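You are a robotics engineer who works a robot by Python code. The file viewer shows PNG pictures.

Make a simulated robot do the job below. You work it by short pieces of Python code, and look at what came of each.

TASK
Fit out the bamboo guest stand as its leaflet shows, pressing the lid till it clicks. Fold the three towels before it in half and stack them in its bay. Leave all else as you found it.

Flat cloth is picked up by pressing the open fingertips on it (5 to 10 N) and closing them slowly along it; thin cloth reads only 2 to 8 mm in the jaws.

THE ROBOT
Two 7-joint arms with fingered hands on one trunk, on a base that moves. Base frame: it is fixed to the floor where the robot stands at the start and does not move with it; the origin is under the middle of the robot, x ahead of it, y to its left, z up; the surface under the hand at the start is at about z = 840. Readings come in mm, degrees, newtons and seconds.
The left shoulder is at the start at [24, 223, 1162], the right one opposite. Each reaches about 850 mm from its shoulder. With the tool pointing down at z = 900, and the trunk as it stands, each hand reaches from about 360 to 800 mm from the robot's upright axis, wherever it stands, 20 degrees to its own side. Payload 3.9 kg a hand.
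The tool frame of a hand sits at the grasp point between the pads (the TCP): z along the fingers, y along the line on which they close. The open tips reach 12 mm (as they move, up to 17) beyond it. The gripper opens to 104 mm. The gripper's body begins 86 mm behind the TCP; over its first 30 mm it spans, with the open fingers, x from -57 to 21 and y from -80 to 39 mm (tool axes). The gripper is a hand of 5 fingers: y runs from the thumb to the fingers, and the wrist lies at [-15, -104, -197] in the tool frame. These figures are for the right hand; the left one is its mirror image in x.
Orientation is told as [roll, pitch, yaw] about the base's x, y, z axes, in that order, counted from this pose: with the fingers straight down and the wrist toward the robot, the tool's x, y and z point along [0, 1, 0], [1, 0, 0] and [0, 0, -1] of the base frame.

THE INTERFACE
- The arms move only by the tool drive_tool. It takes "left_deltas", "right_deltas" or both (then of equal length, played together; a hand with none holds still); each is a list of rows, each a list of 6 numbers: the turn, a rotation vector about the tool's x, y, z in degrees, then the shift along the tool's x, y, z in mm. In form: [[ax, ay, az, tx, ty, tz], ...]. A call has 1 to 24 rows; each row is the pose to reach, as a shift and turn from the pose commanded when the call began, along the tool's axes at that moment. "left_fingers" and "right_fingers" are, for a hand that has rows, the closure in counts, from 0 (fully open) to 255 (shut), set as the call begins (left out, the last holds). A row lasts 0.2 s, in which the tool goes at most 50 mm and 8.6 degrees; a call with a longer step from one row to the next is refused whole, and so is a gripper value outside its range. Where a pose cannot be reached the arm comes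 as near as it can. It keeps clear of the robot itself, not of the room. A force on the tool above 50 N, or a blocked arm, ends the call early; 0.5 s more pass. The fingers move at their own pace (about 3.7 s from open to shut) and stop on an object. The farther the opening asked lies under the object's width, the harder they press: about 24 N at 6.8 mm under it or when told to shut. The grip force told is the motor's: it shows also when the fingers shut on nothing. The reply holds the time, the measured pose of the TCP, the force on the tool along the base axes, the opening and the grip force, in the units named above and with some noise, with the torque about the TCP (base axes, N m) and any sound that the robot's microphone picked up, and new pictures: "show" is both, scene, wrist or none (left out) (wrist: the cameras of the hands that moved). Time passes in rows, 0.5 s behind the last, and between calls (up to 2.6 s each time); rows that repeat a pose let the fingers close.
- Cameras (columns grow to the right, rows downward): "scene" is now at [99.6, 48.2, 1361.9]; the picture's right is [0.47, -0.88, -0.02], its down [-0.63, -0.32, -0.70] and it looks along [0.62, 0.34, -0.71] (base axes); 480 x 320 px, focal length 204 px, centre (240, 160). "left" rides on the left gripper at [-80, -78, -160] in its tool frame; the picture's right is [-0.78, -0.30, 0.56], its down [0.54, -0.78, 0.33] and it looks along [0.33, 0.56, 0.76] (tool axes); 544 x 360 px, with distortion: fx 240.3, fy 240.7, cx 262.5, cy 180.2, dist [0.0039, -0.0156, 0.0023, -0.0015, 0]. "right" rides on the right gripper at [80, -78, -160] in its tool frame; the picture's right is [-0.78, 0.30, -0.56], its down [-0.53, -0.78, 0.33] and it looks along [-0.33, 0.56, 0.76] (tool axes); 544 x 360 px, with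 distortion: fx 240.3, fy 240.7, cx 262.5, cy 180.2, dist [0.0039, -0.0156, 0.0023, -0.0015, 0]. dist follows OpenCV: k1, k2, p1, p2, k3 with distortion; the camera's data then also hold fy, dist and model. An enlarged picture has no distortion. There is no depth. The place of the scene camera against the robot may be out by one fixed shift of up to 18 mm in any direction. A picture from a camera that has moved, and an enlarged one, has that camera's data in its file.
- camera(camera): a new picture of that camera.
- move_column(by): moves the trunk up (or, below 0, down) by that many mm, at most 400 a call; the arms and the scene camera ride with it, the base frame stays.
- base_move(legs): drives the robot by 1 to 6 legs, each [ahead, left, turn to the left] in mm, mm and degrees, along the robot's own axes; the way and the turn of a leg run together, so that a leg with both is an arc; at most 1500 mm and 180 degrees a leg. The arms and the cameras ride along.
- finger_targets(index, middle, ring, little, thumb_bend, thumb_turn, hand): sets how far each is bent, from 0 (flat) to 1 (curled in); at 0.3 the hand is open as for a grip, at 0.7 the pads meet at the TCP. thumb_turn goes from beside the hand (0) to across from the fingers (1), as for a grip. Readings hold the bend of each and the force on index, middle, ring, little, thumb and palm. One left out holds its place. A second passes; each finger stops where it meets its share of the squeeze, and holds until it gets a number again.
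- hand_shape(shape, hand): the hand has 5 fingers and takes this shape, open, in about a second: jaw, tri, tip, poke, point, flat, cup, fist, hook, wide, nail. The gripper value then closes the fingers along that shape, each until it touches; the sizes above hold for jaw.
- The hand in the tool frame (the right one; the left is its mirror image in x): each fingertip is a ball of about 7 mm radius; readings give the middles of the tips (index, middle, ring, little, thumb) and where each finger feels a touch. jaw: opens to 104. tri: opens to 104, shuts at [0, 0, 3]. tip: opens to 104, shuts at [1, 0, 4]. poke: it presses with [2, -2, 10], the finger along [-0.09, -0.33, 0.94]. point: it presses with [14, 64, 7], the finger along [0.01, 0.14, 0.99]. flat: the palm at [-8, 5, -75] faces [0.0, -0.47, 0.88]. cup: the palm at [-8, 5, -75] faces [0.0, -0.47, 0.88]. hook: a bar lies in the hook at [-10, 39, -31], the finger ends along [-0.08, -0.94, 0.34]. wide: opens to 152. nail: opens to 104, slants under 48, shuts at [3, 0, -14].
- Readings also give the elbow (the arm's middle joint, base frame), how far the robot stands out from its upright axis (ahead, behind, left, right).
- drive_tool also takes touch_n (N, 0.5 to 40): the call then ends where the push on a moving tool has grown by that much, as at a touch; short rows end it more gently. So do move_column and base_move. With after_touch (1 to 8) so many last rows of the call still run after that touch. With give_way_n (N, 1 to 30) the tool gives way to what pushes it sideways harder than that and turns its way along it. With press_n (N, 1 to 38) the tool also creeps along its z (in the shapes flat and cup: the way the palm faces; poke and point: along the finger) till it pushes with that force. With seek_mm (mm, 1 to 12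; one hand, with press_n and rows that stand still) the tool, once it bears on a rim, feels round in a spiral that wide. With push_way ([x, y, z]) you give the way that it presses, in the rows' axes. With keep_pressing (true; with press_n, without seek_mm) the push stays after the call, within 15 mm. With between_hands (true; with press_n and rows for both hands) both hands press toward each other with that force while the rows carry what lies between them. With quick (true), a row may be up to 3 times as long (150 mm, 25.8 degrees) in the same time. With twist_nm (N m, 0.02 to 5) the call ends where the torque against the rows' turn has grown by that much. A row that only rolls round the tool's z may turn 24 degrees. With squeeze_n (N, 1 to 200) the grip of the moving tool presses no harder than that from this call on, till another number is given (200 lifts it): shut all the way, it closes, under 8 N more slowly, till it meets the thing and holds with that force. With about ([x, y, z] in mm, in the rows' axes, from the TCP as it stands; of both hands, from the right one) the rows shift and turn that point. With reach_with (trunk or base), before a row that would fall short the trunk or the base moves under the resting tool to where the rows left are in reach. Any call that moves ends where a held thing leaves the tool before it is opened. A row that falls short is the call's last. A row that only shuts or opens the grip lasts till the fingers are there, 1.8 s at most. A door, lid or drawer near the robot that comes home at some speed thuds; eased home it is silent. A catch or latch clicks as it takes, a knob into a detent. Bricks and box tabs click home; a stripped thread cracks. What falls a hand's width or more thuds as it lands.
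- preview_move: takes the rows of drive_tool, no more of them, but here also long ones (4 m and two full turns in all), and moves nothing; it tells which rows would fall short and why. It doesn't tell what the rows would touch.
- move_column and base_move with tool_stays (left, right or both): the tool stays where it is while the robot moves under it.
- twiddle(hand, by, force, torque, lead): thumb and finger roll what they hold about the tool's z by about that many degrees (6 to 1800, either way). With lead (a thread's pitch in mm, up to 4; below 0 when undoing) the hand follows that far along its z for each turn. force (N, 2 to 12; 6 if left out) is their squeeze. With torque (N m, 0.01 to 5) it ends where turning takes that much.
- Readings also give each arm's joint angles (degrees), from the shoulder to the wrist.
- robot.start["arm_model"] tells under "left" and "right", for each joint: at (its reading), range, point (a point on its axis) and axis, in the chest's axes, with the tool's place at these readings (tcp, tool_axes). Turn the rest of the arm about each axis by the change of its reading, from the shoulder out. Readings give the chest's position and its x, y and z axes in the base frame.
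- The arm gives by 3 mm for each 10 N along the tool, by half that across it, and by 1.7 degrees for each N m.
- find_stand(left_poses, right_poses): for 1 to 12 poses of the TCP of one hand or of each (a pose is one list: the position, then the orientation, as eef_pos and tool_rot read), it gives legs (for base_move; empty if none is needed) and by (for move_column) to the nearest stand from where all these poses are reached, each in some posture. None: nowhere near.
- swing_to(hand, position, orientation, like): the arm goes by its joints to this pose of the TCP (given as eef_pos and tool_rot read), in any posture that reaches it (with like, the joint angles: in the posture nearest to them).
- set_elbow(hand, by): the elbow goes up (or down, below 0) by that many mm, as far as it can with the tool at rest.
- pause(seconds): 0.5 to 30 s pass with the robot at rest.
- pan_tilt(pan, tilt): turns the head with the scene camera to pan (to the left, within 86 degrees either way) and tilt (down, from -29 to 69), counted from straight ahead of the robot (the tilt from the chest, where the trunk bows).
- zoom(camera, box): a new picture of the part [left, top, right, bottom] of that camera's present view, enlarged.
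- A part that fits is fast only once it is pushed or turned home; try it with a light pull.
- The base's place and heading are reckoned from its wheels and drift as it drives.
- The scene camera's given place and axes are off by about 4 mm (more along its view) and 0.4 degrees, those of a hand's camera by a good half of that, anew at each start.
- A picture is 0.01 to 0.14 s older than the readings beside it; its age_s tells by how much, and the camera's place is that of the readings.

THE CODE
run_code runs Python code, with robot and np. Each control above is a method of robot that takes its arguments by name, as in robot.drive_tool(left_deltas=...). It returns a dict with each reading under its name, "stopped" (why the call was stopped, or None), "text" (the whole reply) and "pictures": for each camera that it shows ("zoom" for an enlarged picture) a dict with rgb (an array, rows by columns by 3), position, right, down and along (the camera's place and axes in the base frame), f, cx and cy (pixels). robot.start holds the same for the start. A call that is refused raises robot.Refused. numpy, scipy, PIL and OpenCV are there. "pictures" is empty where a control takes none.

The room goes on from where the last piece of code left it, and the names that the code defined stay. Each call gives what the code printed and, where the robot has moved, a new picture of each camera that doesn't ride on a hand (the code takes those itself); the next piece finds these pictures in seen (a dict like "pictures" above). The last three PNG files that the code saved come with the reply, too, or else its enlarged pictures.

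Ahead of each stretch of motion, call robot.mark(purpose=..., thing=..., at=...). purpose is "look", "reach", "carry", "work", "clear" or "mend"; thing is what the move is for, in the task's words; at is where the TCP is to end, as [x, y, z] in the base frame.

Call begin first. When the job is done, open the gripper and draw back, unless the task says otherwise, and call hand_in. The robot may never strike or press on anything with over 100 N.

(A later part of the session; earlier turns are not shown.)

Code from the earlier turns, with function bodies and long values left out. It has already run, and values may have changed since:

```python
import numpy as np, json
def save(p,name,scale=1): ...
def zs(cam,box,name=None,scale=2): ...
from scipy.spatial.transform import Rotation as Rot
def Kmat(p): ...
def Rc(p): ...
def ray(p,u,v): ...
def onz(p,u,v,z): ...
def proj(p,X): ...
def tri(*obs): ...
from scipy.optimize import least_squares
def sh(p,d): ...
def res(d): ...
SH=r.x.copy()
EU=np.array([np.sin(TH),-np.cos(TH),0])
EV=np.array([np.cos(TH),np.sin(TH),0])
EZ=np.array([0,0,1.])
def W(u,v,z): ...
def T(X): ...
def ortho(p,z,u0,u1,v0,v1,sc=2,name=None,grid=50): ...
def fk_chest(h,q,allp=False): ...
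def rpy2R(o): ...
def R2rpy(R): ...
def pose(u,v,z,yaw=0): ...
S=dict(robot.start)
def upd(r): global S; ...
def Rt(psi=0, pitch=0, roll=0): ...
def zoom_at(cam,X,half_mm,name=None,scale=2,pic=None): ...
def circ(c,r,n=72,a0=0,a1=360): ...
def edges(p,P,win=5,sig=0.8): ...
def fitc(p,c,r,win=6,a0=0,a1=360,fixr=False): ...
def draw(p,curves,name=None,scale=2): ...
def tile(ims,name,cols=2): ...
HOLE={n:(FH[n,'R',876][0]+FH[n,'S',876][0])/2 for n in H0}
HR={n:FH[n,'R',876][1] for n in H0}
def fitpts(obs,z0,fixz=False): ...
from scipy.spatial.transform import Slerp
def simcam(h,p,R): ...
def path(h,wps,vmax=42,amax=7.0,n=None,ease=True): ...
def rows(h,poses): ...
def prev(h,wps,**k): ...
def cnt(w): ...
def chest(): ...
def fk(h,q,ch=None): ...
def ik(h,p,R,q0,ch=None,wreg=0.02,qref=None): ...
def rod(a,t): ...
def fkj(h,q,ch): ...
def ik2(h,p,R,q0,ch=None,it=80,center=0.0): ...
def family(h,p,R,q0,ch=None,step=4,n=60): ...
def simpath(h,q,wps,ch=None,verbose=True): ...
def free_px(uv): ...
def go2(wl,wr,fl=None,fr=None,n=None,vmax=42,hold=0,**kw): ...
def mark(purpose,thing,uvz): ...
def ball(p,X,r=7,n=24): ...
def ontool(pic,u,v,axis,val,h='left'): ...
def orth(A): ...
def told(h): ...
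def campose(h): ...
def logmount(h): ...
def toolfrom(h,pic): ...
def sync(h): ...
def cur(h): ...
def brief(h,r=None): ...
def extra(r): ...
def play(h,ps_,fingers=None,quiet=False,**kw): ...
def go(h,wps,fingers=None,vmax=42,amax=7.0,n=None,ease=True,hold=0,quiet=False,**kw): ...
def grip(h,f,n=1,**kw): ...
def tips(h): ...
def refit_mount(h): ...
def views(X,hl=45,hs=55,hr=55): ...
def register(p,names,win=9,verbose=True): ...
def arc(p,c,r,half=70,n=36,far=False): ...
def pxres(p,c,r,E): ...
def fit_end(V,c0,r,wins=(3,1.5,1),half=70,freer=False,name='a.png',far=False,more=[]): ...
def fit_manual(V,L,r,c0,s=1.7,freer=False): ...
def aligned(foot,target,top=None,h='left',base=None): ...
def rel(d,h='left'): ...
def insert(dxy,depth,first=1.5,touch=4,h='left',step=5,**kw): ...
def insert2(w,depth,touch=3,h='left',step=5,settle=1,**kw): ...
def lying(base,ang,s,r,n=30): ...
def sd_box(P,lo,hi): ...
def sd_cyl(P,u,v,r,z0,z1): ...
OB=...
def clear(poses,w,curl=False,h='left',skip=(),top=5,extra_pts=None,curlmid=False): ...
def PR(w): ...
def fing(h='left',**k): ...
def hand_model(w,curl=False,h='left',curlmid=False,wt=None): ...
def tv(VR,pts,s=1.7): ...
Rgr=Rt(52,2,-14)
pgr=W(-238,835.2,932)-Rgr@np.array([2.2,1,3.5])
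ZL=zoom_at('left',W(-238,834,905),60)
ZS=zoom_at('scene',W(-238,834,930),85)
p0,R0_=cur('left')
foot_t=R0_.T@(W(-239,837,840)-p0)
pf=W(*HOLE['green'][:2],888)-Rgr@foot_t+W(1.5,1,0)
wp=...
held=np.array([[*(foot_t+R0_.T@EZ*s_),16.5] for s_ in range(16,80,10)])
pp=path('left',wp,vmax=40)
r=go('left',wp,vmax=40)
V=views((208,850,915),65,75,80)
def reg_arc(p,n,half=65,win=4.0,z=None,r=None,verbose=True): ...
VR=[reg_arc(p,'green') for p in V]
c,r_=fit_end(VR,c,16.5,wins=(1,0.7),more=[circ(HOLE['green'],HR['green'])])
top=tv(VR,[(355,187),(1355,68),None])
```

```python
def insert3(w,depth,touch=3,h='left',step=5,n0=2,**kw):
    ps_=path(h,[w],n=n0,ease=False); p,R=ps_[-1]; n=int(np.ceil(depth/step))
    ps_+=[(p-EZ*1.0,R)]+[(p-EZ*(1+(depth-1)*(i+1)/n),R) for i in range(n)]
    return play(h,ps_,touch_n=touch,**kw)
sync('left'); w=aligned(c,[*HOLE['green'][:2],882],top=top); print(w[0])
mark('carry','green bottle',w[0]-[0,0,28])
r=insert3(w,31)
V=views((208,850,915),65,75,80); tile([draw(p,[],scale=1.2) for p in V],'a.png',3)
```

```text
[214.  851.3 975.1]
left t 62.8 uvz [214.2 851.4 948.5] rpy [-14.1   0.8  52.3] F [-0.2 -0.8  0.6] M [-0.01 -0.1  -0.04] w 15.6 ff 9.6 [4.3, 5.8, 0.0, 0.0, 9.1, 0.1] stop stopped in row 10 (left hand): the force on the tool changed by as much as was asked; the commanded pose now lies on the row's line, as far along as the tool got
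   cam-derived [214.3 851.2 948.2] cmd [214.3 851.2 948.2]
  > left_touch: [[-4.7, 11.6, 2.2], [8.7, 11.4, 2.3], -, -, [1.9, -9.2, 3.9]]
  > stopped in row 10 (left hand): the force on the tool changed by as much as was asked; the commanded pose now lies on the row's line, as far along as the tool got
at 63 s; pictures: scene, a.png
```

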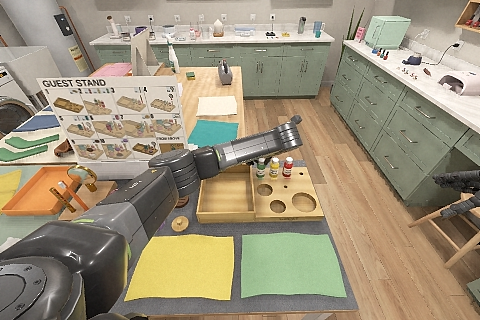

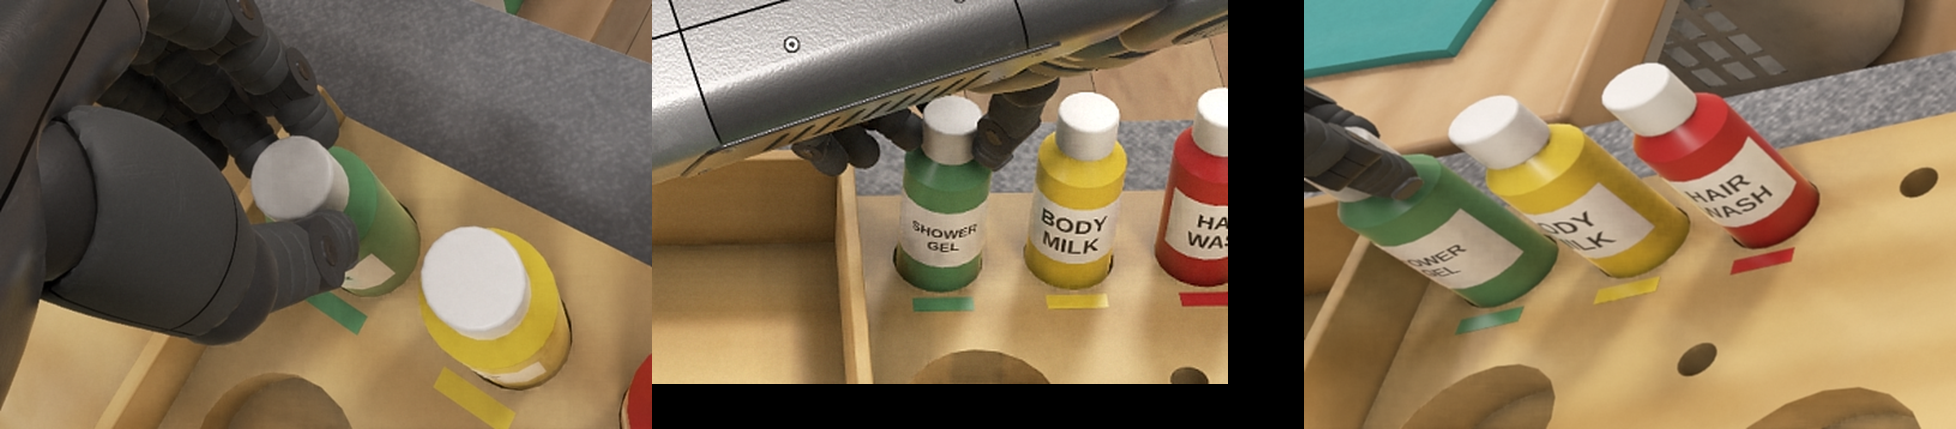

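```python
ZB=sh(zs('scene',[30,152,135,222]),SH); save(ZB,'a.png',3)
```

```text
at 63 s; pictures: a.png
```

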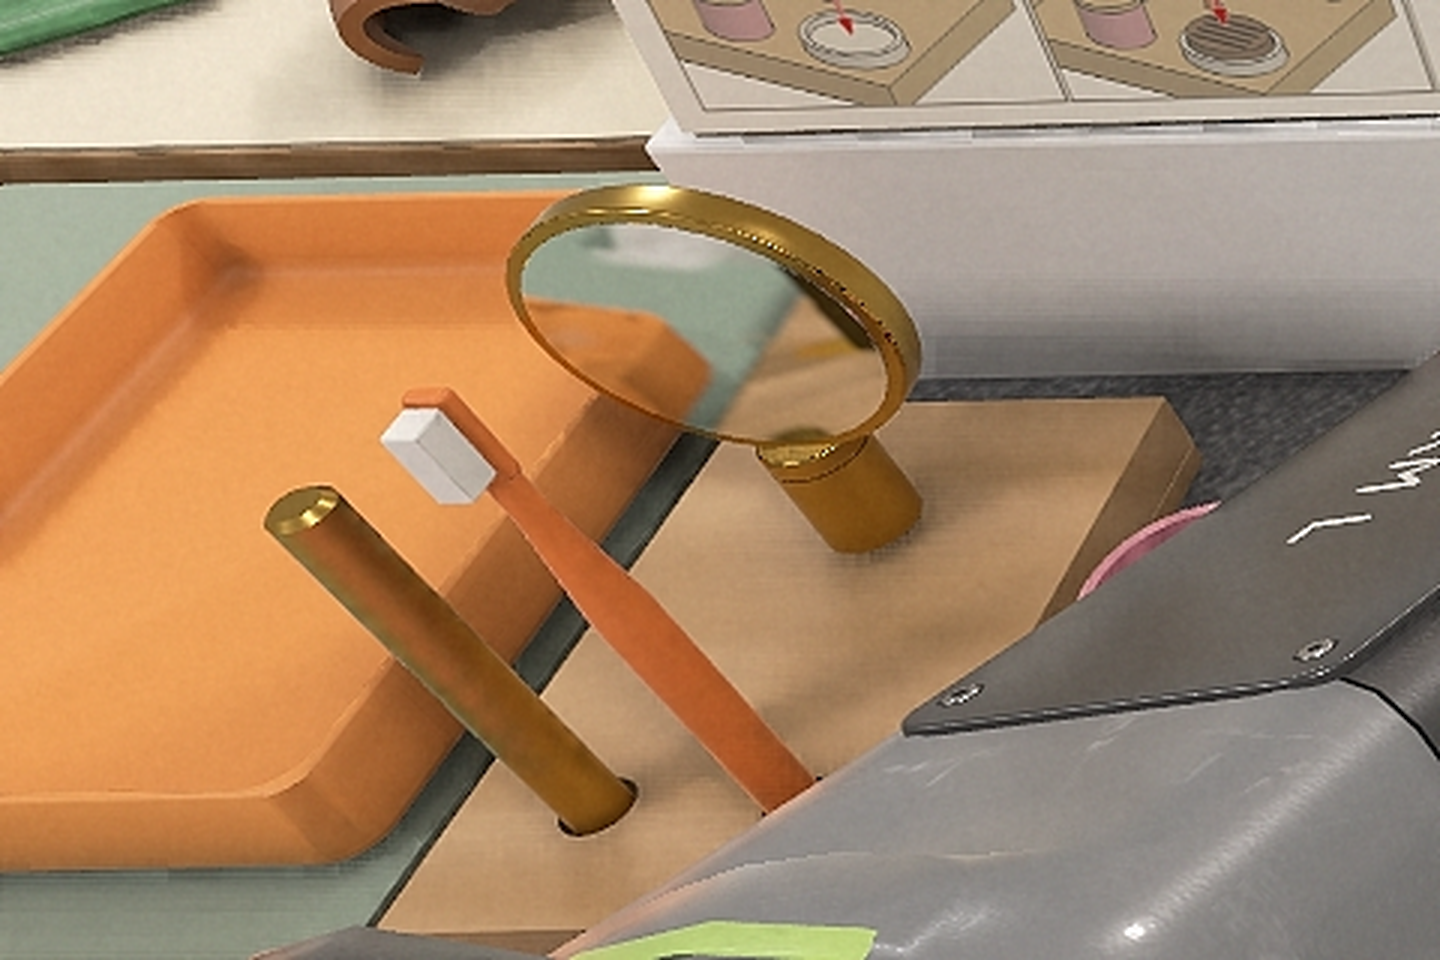

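```python
def onv(p,u,v,val):
    o,d=ray(p,u,v); return T(o+d*(val-o@EV)/(d@EV))
ph=T(onz(ZB,598/3,807/3,866)); print('post hole',ph)
print('post top',onv(ZB,301/3,509/3,ph[1]),[T(onz(ZB,301/3,509/3,z)) for z in (960,970,980)])
print('brush top',onv(ZB,425/3,395/3,703.4),'head bottom',onv(ZB,500/3,478/3,703.4),'widest',onv(ZB,620/3,610/3,703.4),'bristle',onv(ZB,402/3,442/3,690))
mb=fitpts([(ZB,3,[(921,505),(910,530),(885,548),(855,553),(835,547)])],866,True); print('mirror base',mb)
for n,uv in dict(sleevetop=(812,450),L=(507,275),R=(920,350),top=(650,186)).items(): print(n,onv(ZB,uv[0]/3,uv[1]/3,mb[0][1]))
g=np.array([onv(ZB,u/3,v/3,mb[0][1]-4) for u,v in [(521,280),(545,240),(620,222),(720,237),(820,283),(885,365),(865,420),(790,443),(690,425),(580,368)]])
f=least_squares(lambda x:np.hypot(g[:,0]-x[0],g[:,2]-x[1])-x[2],[-425,950,40]); print(f.x,f.fun)
print('post width',np.linalg.norm(onv(ZB,265/3,522/3,ph[1])-onv(ZB,336/3,494/3,ph[1])))
```

```text
post hole [-451.   703.4  866. ]
post top [-451.5  703.4  984.4] [array([-479.8,  723.8,  960. ]), array([-468.2,  715.4,  970. ]), array([-456.6,  707.1,  980. ])]
brush top [-402.1  703.4 1021.5] head bottom [-402.1  703.4  993.8] widest [-401.9  703.4  945.9] bristle [-398.6  690.  1021.7]
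mirror base (array([-426.4,  793.9,  866. ,   10.9]), np.float64(0.3))
sleevetop [-428.7  793.9  896.9]
L [-470.3  793.9  965.8]
R [-381.6  793.9  935.5]
top [-418.4  793.9  996. ]
[-427.9  946.7   41.2] [ 0.1  0.2 -0.1  0.   0.5 -0.6 -0.4  1.   0.  -0.6]
post width 23.32484228298149
at 63 s; pictures: none, as the robot has not moved
```

```python
OB['green']=('c',208.4,850.4,16.5,854,955)
OB['post']=('c',-451,703.4,7,866,985); OB['brush']=('b',(-409,688,866),(-395,708,1022)); OB['mirror']=('b',(-473,788,900),(-382,800,993)); OB['block']=('b',(-487,668,840),(-365,838,866))
Rp=Rt(5,2); pp_=W(-451,703.4,953.5)-Rp@np.array([2.4,1.3,3.5]); print(T(pp_)); clear([(pp_,Rp)],34,skip=('post',))
mark('clear','green bottle',(214,851,1000))
r=fing(index=0.56,middle=0.56,thumb_bend=0.56); sync('left')
p0,R0_=cur('left'); sl=Slerp([0,1],Rot.from_matrix([R0_,Rp]))
wp=[(T(p0+W(0,0,35)),R0_),((170,825,1030),sl(0.1).as_matrix()),((-50,780,1075),sl(0.45).as_matrix()),((-330,735,1085),sl(0.85).as_matrix()),((-440,705,1070),Rp),(T(pp_+W(0,0,65)),Rp)]
pp=path('left',wp,vmax=42); print(len(pp)); clear(pp,36); prev('left',wp+[(T(pp_),Rp)])
simpath('left',np.array(S['left_joint angles']),[(tuple(np.round(a).tolist()),b) for a,b in wp+[(T(pp_),Rp)]])
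```

```text
[-448.5  702.2  957. ]
clearance [((25.4, 'palm', 0), 'brush'), ((32.1, 'middle', 0), 'mirror'), ((79.6, 'thumb', 0), 'block'), ((105.6, 'thumb', 0), 'table'), ((115.2, 'index', 0), 'jar')]
left t 64.0 uvz [213.9 851.4 948.4] rpy [-14.1   0.8  52.3] F [-0.1 -1.   0.2] M [ 0.02 -0.13 -0.04] w 37.0 ff 0.0 [0.0, 0.0, 0.0, 0.0, 0.0, 0.1] stop None
  > left_mean force: [-0.73, -0.24, 0.22]
  > right_mean force: [-0.2, 0.12, 1.48]
   bend [0.56, 0.57, 0.56, 0.56, 0.56, 1.0] tips [[-5.7, 25.0, 4.2], [11.4, 24.2, 2.0], [27.9, 25.9, -0.8], [42.9, 27.8, -11.6], [3.9, -26.5, 2.9]]
21
clearance [((1.5, 'middle', 0), 'green'), ((10.6, 'thumb', 0), 'yellow'), ((30.9, 'thumb', 20), 'post'), ((31.3, 'thumb', 20), 'brush'), ((52.7, 'ring', 0), 'wallR')]
22 every row is in reach
left fingertips at the last pose, as now bent (base frame): [[421.0, 741.0, 955.0], [411.0, 755.0, 957.0], [402.0, 770.0, 959.0], [395.0, 783.0, 972.0], [373.0, 721.0, 954.0]]
    (214.0, 851.0, 983.0) [  67.   24.  -66.   71.   27. -103.  121.] err 0.0 elbow [ -23.  621. 1152.]
    (170, 825, 1030) [  67.   34.  -64.   89.   31. -110.  118.] err 0.0 elbow [ -79.  627. 1165.]
    (-50, 780, 1075) [ 59.  79. -56. 120.  47. -94.  99.] err 0.0 elbow [-302.  534. 1237.]
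    (-330, 735, 1085) [ 54. 124. -74. 107.  82. -36.  39.] err 0.0 elbow [-369.  335. 1371.]
    (-440, 705, 1070) [ 68. 126. -87.  89. 108. -37.  -7.] err 0.0 elbow [-379.  306. 1335.]
    (-448.0, 702.0, 1022.0) [ 72. 124. -96.  87. 109. -31. -10.] err 0.0 elbow [-382.  314. 1318.]
    (-448.0, 702.0, 957.0) [  77.  120. -109.   84.  110.  -22.  -13.] err 0.0 elbow [-385.  332. 1294.]
at 64 s; pictures: scene
```

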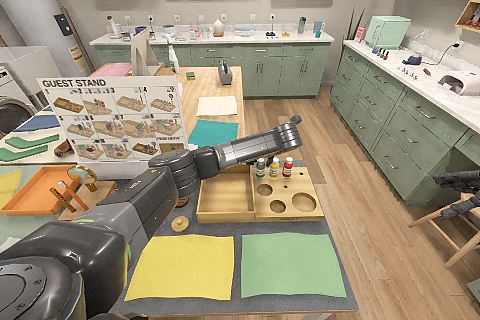

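```python
qn=np.array(S['left_joint angles']); print(qn,T(S['left_elbow']))
fam=family('left',p0,R0_,qn)
wp=[(T(p0+W(0,0,35)),R0_),((170,825,1025),sl(0.25).as_matrix()),((-50,790,1045),sl(0.7).as_matrix()),((-300,745,1075),sl(0.95).as_matrix()),((-440,705,1070),Rp),(T(pp_+W(0,0,65)),Rp)]
for q,P in fam[::4]:
    if 1000<P[3][2]<1160:
        print(q.round(),T(P[3]).round()); simpath('left',q,[(tuple(np.round(a).tolist()),b) for a,b in wp[1:4]+[(T(pp_),Rp)]])
```

```text
[ 64.1  23.  -67.1  68.6  25.7 -99.7 122.6] [ -22.6  615.1 1137.9]
[ 46. -22.  22.  69. -62. -82.  73.] [ 155.  463. 1065.]
    (170, 825, 1025) [ 44. -23.  20.  90. -57. -90.  45.] err 0.0 elbow [ 156.  453. 1059.]
    (-50, 790, 1045) [  37.   -4.   36.  118.  -27. -102.   -4.] err 0.0 elbow [  53.  491. 1013.]
    (-300, 745, 1075) [  35.   27.   66.  109.    1. -115.  -36.] err 0.0 elbow [-122.  545. 1041.]
    (-448.0, 702.0, 957.0) [ 22.  35.  90.  84.  12. -98. -56.] err 0.0 elbow [-192.  497. 1029.]
[ 44. -16.  12.  69. -53. -88.  76.] [ 131.  477. 1052.]
    (170, 825, 1025) [ 41. -15.  10.  90. -49. -97.  50.] err 0.0 elbow [ 121.  473. 1042.]
    (-50, 790, 1045) [  31.    4.   29.  118.  -19. -106.    6.] err 0.0 elbow [ -1. 493. 996.]
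    (-300, 745, 1075) [  26.   31.   63.  109.   11. -114.  -26.] err 0.0 elbow [-158.  517. 1028.]
    (-448.0, 702.0, 957.0) [ 13.  35.  86.  84.  21. -96. -48.] err 0.0 elbow [-211.  466. 1018.]
[ 43. -10.   2.  69. -44. -92.  81.] [ 105.  493. 1044.]
    (170, 825, 1025) [  41.   -7.    1.   90.  -39. -103.   57.] err 0.0 elbow [  84.  496. 1033.]
    (-50, 790, 1045) [  26.   14.   23.  118.  -10. -109.   18.] err 0.0 elbow [-58. 495. 992.]
    (-300, 745, 1075) [  17.   35.   61.  109.   22. -111.  -15.] err 0.0 elbow [-197.  487. 1024.]
    (-448.0, 702.0, 957.0) [  4.  36.  83.  84.  30. -92. -41.] err 0.0 elbow [-232.  433. 1015.]
[ 43.  -4.  -7.  69. -34. -97.  86.] [  80.  512. 1043.]
    (170, 825, 1025) [  41.    1.   -8.   90.  -29. -108.   64.] err 0.0 elbow [  49.  520. 1033.]
    (-50, 790, 1045) [  23.   24.   17.  118.    0. -110.   30.] err 0.0 elbow [-115.  498. 1000.]
    (-300, 745, 1075) [   7.   40.   60.  109.   31. -107.   -6.] err 0.0 elbow [-236.  457. 1030.]
    (-448.0, 702.0, 957.0) [ -5.  37.  79.  84.  38. -88. -35.] err 0.0 elbow [-254.  403. 1019.]
[  45.    2.  -16.   69.  -25. -100.   91.] [  56.  531. 1047.]
    (170, 825, 1025) [  43.    9.  -16.   90.  -19. -111.   72.] err 0.0 elbow [  16.  542. 1041.]
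    (-50, 790, 1045) [  20.   34.   11.  118.   10. -109.   42.] err 0.0 elbow [-169.  502. 1021.]
    (-300, 745, 1075) [  -4.   44.   60.  109.   39. -101.    2.] err 0.0 elbow [-272.  429. 1045.]
    (-448.0, 702.0, 957.0) [-14.  38.  76.  84.  45. -83. -29.] err 0.0 elbow [-276.  376. 1029.]
[  47.    7.  -26.   69.  -15. -102.   97.] [  34.  549. 1056.]
    (170, 825, 1025) [  45.   16.  -25.   90.   -8. -113.   81.] err 0.0 elbow [ -13.  563. 1056.]
    (-50, 790, 1045) [  18.   45.    4.  118.   20. -106.   54.] err 0.0 elbow [-220.  508. 1056.]
    (-300, 745, 1075) [-14.  49.  61. 109.  46. -95.   9.] err 0.0 elbow [-304.  404. 1068.]
    (-448.0, 702.0, 957.0) [-22.  40.  74.  84.  52. -78. -24.] err 0.0 elbow [-297.  352. 1045.]
[  50.   12.  -35.   69.   -5. -103.  103.] [  16.  568. 1070.]
    (170, 825, 1025) [  49.   22.  -33.   90.    2. -114.   89.] err 0.0 elbow [ -38.  583. 1077.]
    (-50, 790, 1045) [  18.   58.   -5.  118.   30. -100.   67.] err 0.0 elbow [-266.  515. 1108.]
    (-300, 745, 1075) [-25.  52.  63. 109.  51. -89.  14.] err 0.0 elbow [-329.  384. 1096.]
    (-448.0, 702.0, 957.0) [-30.  42.  72.  84.  58. -72. -20.] err 0.0 elbow [-317.  333. 1066.]
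[  53.   16.  -44.   69.    5. -103.  110.] [   0.  584. 1087.]
    (170, 825, 1025) [  53.   27.  -42.   90.   12. -113.   97.] err 0.0 elbow [ -59.  599. 1102.]
    (-50, 790, 1045) [ 25.  71. -21. 118.  39. -91.  79.] err 0.0 elbow [-296.  522. 1175.]
    (-300, 745, 1075) [  6. 135. -60. 109.  88.  -3.  53.] err 0.6 elbow [-278.  423. 1486.]
    (-448.0, 702.0, 957.0) [ -3. 116. -80.  84.  75.  25.  59.] err 0.6 elbow [-318.  471. 1394.]
[  58.   20.  -54.   69.   14. -102.  116.] [ -11.  599. 1108.]
    (170, 825, 1025) [  59.   32.  -52.   90.   21. -111.  104.] err 0.0 elbow [ -74.  613. 1129.]
    (-50, 790, 1045) [ 40.  78. -40. 118.  43. -86.  85.] err 0.0 elbow [-305.  526. 1215.]
    (-300, 745, 1075) [ 33. 126. -65. 109.  83. -24.  45.] err 0.0 elbow [-342.  373. 1421.]
    (-448.0, 702.0, 957.0) [  71.  119. -108.   84.  117.  -19.  -17.] err 0.0 elbow [-383.  341. 1308.]
[  63.   23.  -64.   69.   23. -100.  121.] [ -19.  612. 1132.]
    (170, 825, 1025) [  65.   35.  -63.   90.   30. -108.  111.] err 0.0 elbow [ -86.  625. 1160.]
    (-50, 790, 1045) [ 54.  80. -57. 118.  45. -83.  88.] err 0.0 elbow [-307.  528. 1235.]
    (-300, 745, 1075) [ 50. 122. -71. 109.  79. -34.  41.] err 0.0 elbow [-366.  355. 1374.]
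    (-448.0, 702.0, 957.0) [  75.  119. -108.   84.  113.  -21.  -15.] err 0.0 elbow [-384.  336. 1300.]
[ 68.  24. -75.  69.  32. -97. 126.] [ -23.  623. 1157.]
    (170, 825, 1025) [  73.   37.  -74.   90.   37. -104.  116.] err 0.0 elbow [ -92.  633. 1191.]
    (-50, 790, 1045) [ 68.  81. -72. 118.  46. -81.  90.] err 0.0 elbow [-307.  529. 1248.]
    (-300, 745, 1075) [ 66. 120. -78. 109.  76. -43.  38.] err 0.0 elbow [-378.  345. 1332.]
    (-448.0, 702.0, 957.0) [  81.  120. -110.   84.  107.  -24.  -11.] err 0.0 elbow [-386.  327. 1286.]
at 64 s; pictures: none, as the robot has not moved
```

```python
mark('reach','post',wp[-1][0])
r=upd(robot.set_elbow(hand='left',by=-85)); brief('left',r); extra(r); print(S['left_joint angles'],T(S['left_elbow'])); sync('left')
pp=path('left',wp,vmax=42); print(len(pp)); clear(pp,36)
r=go('left',wp,vmax=42); print(S['left_joint angles'],T(S['left_elbow']))
ZL=zoom_at('left',W(-440,703,950),75); ZS=zoom_at('scene',W(-440,703,970),95)
tile([draw(p,[circ((-451,703.4,866),7.5),circ((-451,703.4,984),7)],scale=1.7) for p in (ZL,ZS)],'a.png')
pl5=campose('left'); save(pl5,'b.png',2.5)
```

```text
left t 65.5 uvz [213.7 850.7 948.3] rpy [-14.    0.9  52.4] F [-0.1 -0.6  0. ] M [ 0.   -0.1  -0.04] w 36.7 ff 0.2 [0.0, 0.0, 0.0, 0.0, 0.0, 0.0] stop None
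[47.1, 7.5, -26.5, 68.7, -13.8, -102.4, 97.9] [  29.7  550.7 1057. ]
20
clearance [((2.6, 'middle', 0), 'green'), ((11.5, 'thumb', 0), 'yellow'), ((30.9, 'thumb', 19), 'post'), ((31.3, 'thumb', 19), 'brush'), ((44.1, 'middle', 7), 'leaflet2')]
left t 70.7 uvz [-448.1  703.2 1023.9] rpy [ 0.1 -2.2  4.9] F [ 0.  -0.4 -0.1] M [ 0.03 -0.05  0.01] w 36.7 ff 0.0 [0.0, 0.0, 0.0, 0.0, 0.0, 0.0] stop None
   cam-derived [-448.   703.  1023.7] cmd [-448.5  702.2 1022. ]
[-18.7, 44.8, 78.5, 88.6, 49.3, -88.9, -21.5] [-308.5  375.7 1058. ]
at 71 s; pictures: scene, a.png, b.png
```

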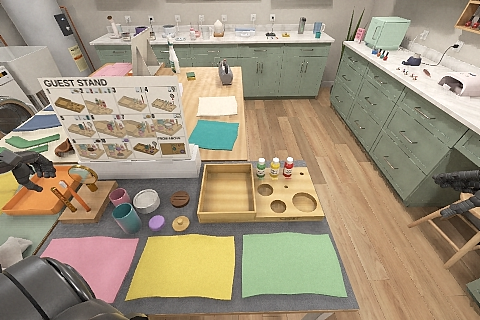

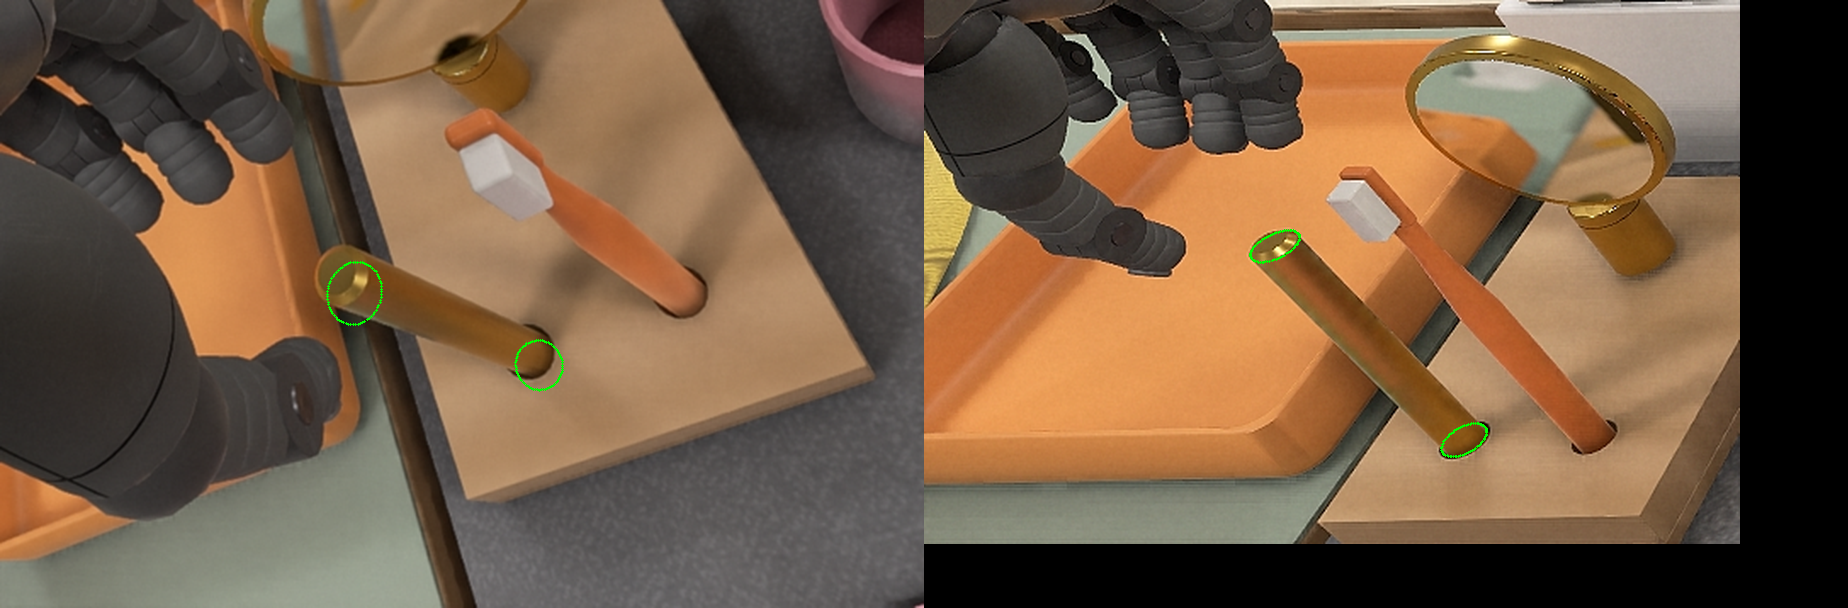

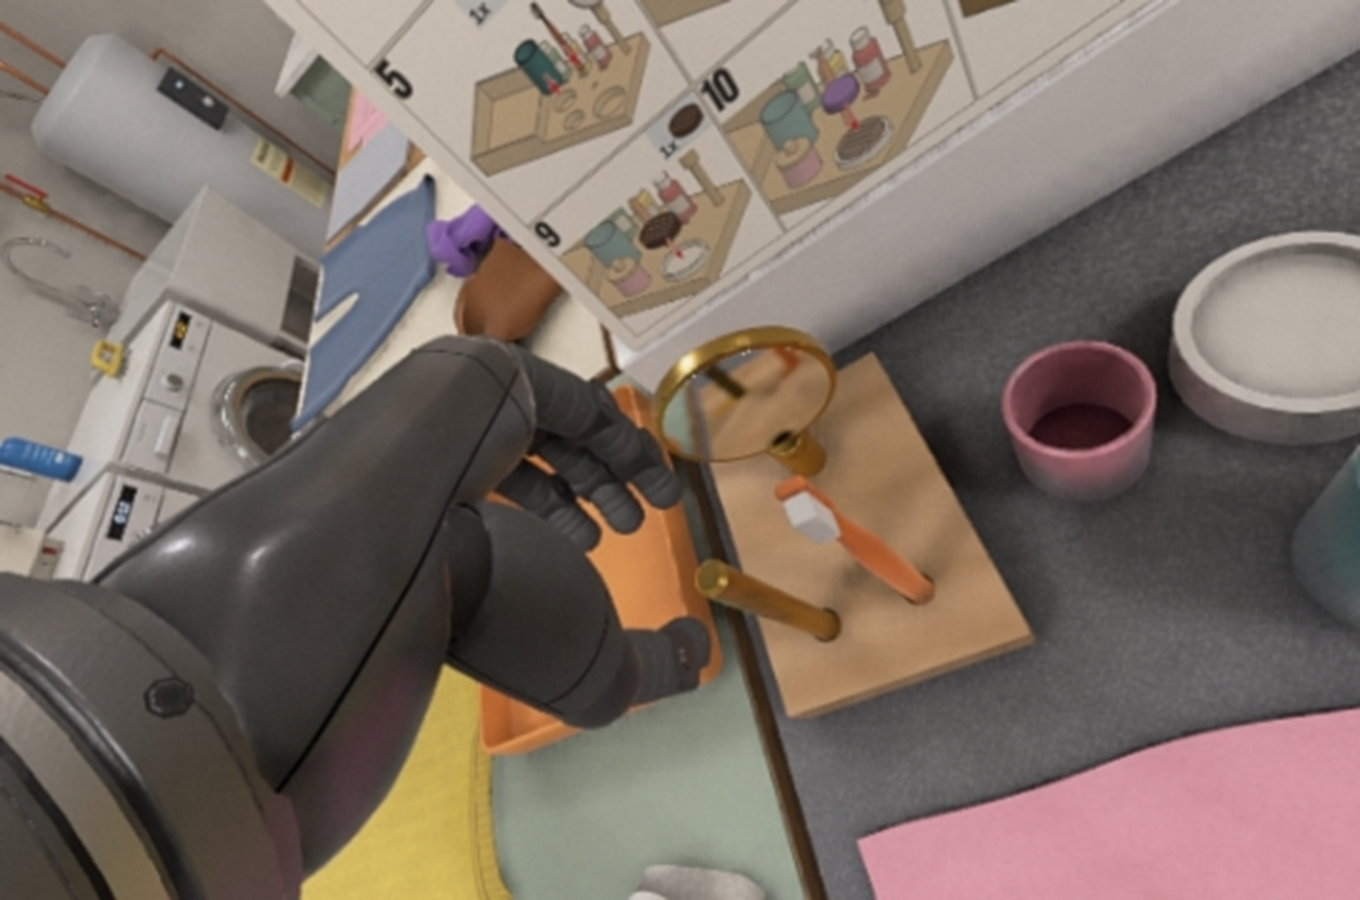

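```python
pt=tv([ZL,ZS],[(345,274),(1275,246)]); pb=tv([ZL,ZS],[(529,352),(1465,440)])
print('brush',tv([ZL,ZS],[(472,127),(1356,173)]),tv([ZL,ZS],[(681,293),(1594,437)]))
print('L only',T(onz(ZL,345/1.7,274/1.7,984)),T(onz(ZL,529/1.7,352/1.7,866)))
```

```text
tri [-454.5  708.2  980.6] [1.9, 1.9]
tri [-454.8  708.2  860.9] [1.6, 1.6]
tri [-403.   706.5 1020.1] [2.2, 2.2]
tri [-403.7  707.4  862.8] [1.6, 1.6]
brush [-403.   706.5 1020.1] [-403.7  707.4  862.8]
L only [-452.   708.5  984. ] [-452.5  708.2  866. ]
at 71 s; pictures: none, as the robot has not moved
```

```python
sync('left'); pp_=W(-451.7,707,953.5)-Rp@np.array([2.4,1.3,3.5])
mark('reach','post',T(pp_))
r=go('left',[(T(pp_+EZ*40),Rp),(T(pp_),Rp)],fingers=cnt(24),vmax=16)
ZL=zoom_at('left',W(-451,707,950),45)
I1=draw(ZL,[ball(ZL,x) for x in tips('left')[[0,1,4]]],scale=1.7)
r=fing(index=0.8,middle=0.8,thumb_bend=0.8)
ZL=zoom_at('left',W(-451,707,950),45)
tile([I1,draw(ZL,[],scale=1.7)],'a.png')
```

```text
left t 72.3 uvz [-448.6  706.3  956.9] rpy [ 0.2 -2.2  4.9] F [ 0.4 -0.2  0. ] M [0.06 0.   0.04] w 25.5 ff 0.0 [0.0, 0.0, 0.0, 0.1, 0.1, 0.1] stop None
   cam-derived [-448.6  706.   956.6] cmd [-449.2  705.8  957. ]
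left t 73.5 uvz [-448.8  706.2  956.7] rpy [ 0.1 -2.2  4.9] F [ 0.4 -0.1 -0.1] M [0.05 0.01 0.04] w 3.7 ff 11.1 [6.3, 7.7, 0.0, 0.0, 9.0, 0.1] stop None
  > left_mean force: [0.02, -0.44, -0.04]
  > left_touch: [[-2.5, 9.5, 1.7], [6.6, 11.1, 1.9], -, -, [-1.4, -0.8, 1.9]]
  > right_mean force: [-0.2, 0.0, 1.24]
   bend [0.68, 0.67, 0.61, 0.6, 0.65, 1.0] tips [[-7.0, 12.1, 1.5], [10.1, 13.3, 2.4], [28.3, 20.3, -0.3], [42.8, 22.2, -12.6], [-3.3, -6.3, 1.4]]
at 74 s; pictures: scene, a.png
```

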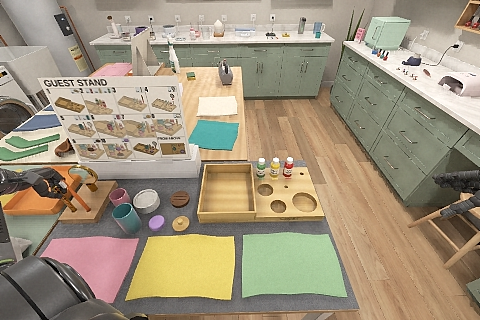

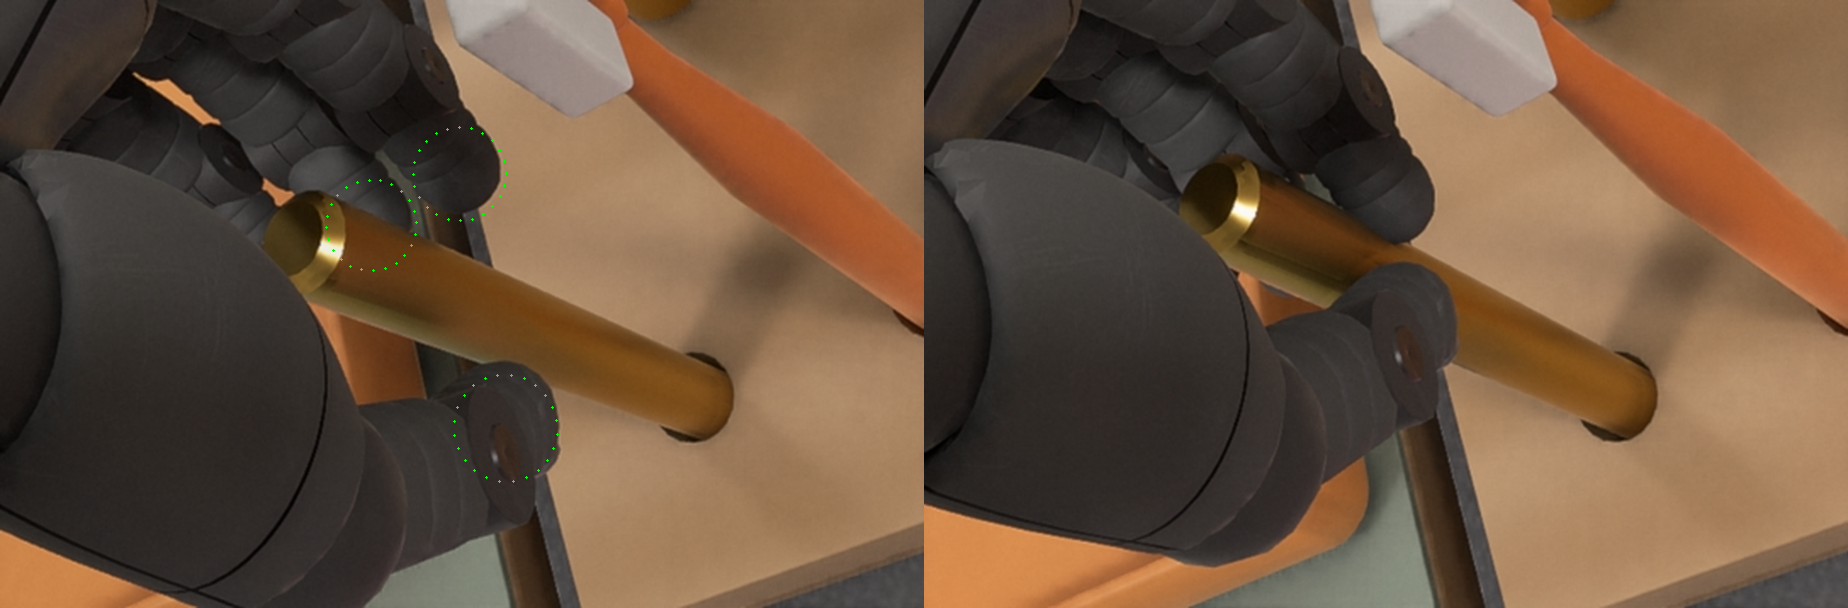

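```python
sync('left'); p0,R0_=cur('left'); foot_t=R0_.T@(W(-451.7,706.5,846)-p0); up_t=R0_.T@(W(0,4,110)/110)
Rq=Rt(-22,3.5); pf=W(*HOLE['post'][:2],890)-Rq@foot_t+W(1.5,1,0)
sl=Slerp([0,1],Rot.from_matrix([R0_,Rq]))
wp=[(T(p0+W(0,0,50)),R0_),((-447,680,1070),R0_),((-400,660,1092),sl(.05).as_matrix()),((-290,700,1092),sl(.2).as_matrix()),((-30,770,1075),sl(.5).as_matrix()),((270,780,1060),sl(.9).as_matrix()),(T(pf+W(-4,-14,28)),Rq),(T(pf),Rq)]
held=np.array([[*(foot_t+up_t*s_),7] for s_ in range(7,100,7)])
pp=path('left',wp,vmax=46); print(len(pp)); clear(path('left',wp,vmax=10)[5:],14,skip=('post',),extra_pts=held); prev('left',wp+[(T(pf-EZ*36),Rq)])
simpath('left',np.array(S['left_joint angles']),[(tuple(np.round(a).tolist()),b) for a,b in wp])
```

```text
24
clearance [((14.0, 'held', 97), 'deck'), ((15.7, 'held', 10), 'brush'), ((21.3, 'held', 88), 'red'), ((34.5, 'held', 0), 'block'), ((42.0, 'held', 83), 'yellow')]
13 every row is in reach
left fingertips at the last pose, as now bent (base frame): [[938.0, 78.0, 963.0], [937.0, 96.0, 963.0], [941.0, 114.0, 966.0], [941.0, 129.0, 978.0], [920.0, 80.0, 963.0]]
    (-449.0, 706.0, 1006.0) [-18.  44.  77.  87.  49. -86. -23.] err 0.0 elbow [-304.  374. 1054.]
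    (-447, 680, 1070) [-21.  47.  84.  92.  51. -96. -20.] err 0.0 elbow [-319.  374. 1072.]
    (-400, 660, 1092) [ -21.   45.   85.  105.   53. -103.  -13.] err 0.0 elbow [-312.  366. 1061.]
    (-290, 700, 1092) [ -16.   45.   68.  116.   52. -102.    2.] err 0.0 elbow [-302.  389. 1056.]
    (-30, 770, 1075) [ 17.  55.   5. 121.  41. -96.  38.] err 0.0 elbow [-263.  510. 1096.]
    (270, 780, 1060) [ 53.  20. -36.  95.  18. -97.  43.] err 0.0 elbow [ -25.  589. 1091.]
    (373.0, 833.0, 1028.0) [ 63.   6. -41.  61.  15. -78.  39.] err 0.0 elbow [  65.  585. 1131.]
    (377.0, 847.0, 1000.0) [ 63.   5. -41.  54.  15. -72.  38.] err 0.0 elbow [  72.  581. 1130.]
at 74 s; pictures: scene
```

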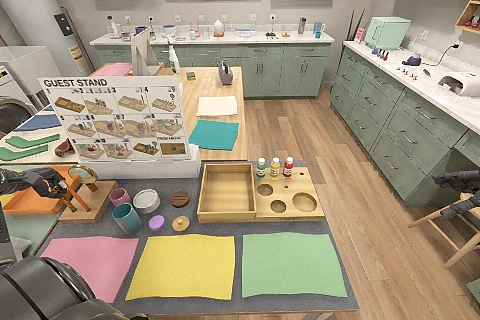

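```python
def lagged(h,pp,tau=0.27):
    p,R=cur(h); P=np.array([p]+[a for a,b in pp]); rs=Rot.from_matrix([R]+[b for a,b in pp]); t=np.arange(len(P))*0.2; sl_=Slerp(t,rs)
    x=p.copy(); s_=0; out=[]
    for k,tt in enumerate(np.arange(0,t[-1]+0.8,0.01)):
        tc=min(tt,t[-1]); x=x+(np.array([np.interp(tc,t,P[:,i]) for i in range(3)])-x)*0.01/tau; s_+=(tc-s_)*0.01/tau
        if k%4==0: out.append((x.copy(),sl_(min(s_,t[-1])).as_matrix()))
    return out
mark('carry','post',T(pf))
r=go('left',[(T(p0+W(0,0,45)),R0_),((-449,690,1050),R0_)],vmax=22); sync('left')
wp=[((-447,655,1085),R0_),((-395,642,1095),sl(.05).as_matrix()),((-290,695,1095),sl(.2).as_matrix()),((-30,770,1078),sl(.5).as_matrix()),((270,775,1065),sl(.9).as_matrix()),(T(pf+W(-3,-14,30)),Rq),(T(pf),Rq)]
pp=path('left',wp,vmax=45); print(len(pp)); clear(lagged('left',pp),14,skip=('post',),extra_pts=held)
ZL=zoom_at('left',T(cur('left')[0])@np.array([EU,EV,EZ])-EZ*60,70,'a.png')
```

```text
left t 75.1 uvz [-449.9  690.2 1051.1] rpy [ 0.2 -2.2  4.9] F [ 0.3 -0.3 -0.5] M [ 0.05 -0.01  0.02] w 3.5 ff 11.9 [6.7, 7.6, 0.1, 0.0, 8.9, 0.0] stop None
   cam-derived [-449.8  690.2 1050.9] cmd [-449.  690. 1050.]
  > left_touch: [[-2.1, 10.2, 2.0], [7.2, 11.0, 1.9], -, -, [-1.2, -0.3, 1.1]]
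23
clearance [((15.4, 'held', 134), 'deck'), ((16.5, 'held', 110), 'red'), ((24.3, 'held', 22), 'brush'), ((40.6, 'held', 103), 'yellow'), ((51.2, 'held', 39), 'tumbler')]
at 75 s; pictures: scene, a.png
```

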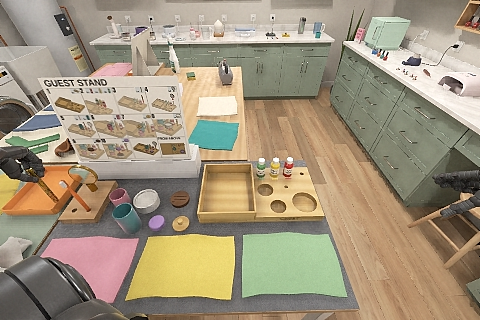

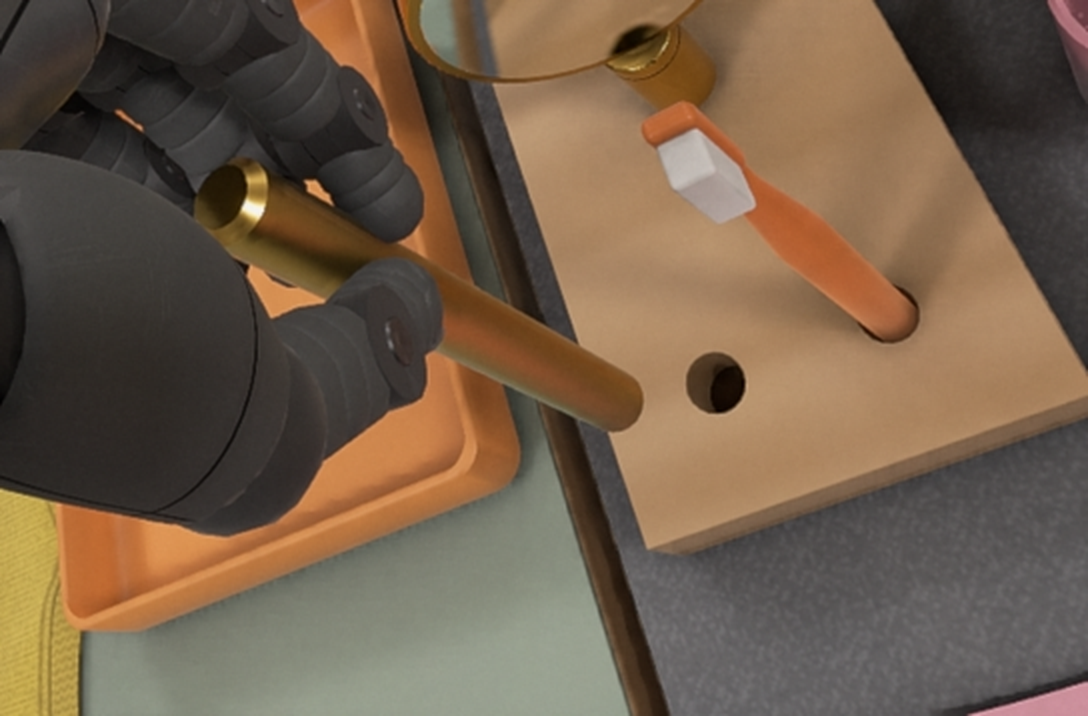

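```python
wp[4]=((280,765,1070),sl(.9).as_matrix()); wp[5]=(T(pf+W(0,-16,34)),Rq)
r=go('left',wp,vmax=45); print(S['left_joint angles'],T(S['left_elbow']))
V=views((374,850,935),62,75,85); V2=views((374,850,885),25,40,35)
tile([draw(p,[],scale=1.7) for p in V],'a.png'); tile([draw(p,[],scale=1.7) for p in V2],'b.png')
```

```text
left t 81.1 uvz [ 376.   849.7 1000.3] rpy [ -0.3  -3.5 -21.8] F [ 0.  -0.4 -0.8] M [ 0.02 -0.07  0.03] w 3.5 ff 11.5 [6.5, 7.6, 0.0, 0.1, 9.0, 0.0] stop None
   cam-derived [ 376.   849.7 1000.1] cmd [ 376.6  847.5 1000.4]
  > left_touch: [[-2.9, 10.2, 2.0], [7.6, 11.4, 0.8], -, -, [-1.6, 0.3, 1.5]]
[64.8, 7.5, -48.0, 54.9, 20.7, -71.1, 41.7] [  59.7  592.3 1140. ]
at 81 s; pictures: scene, a.png, b.png
```

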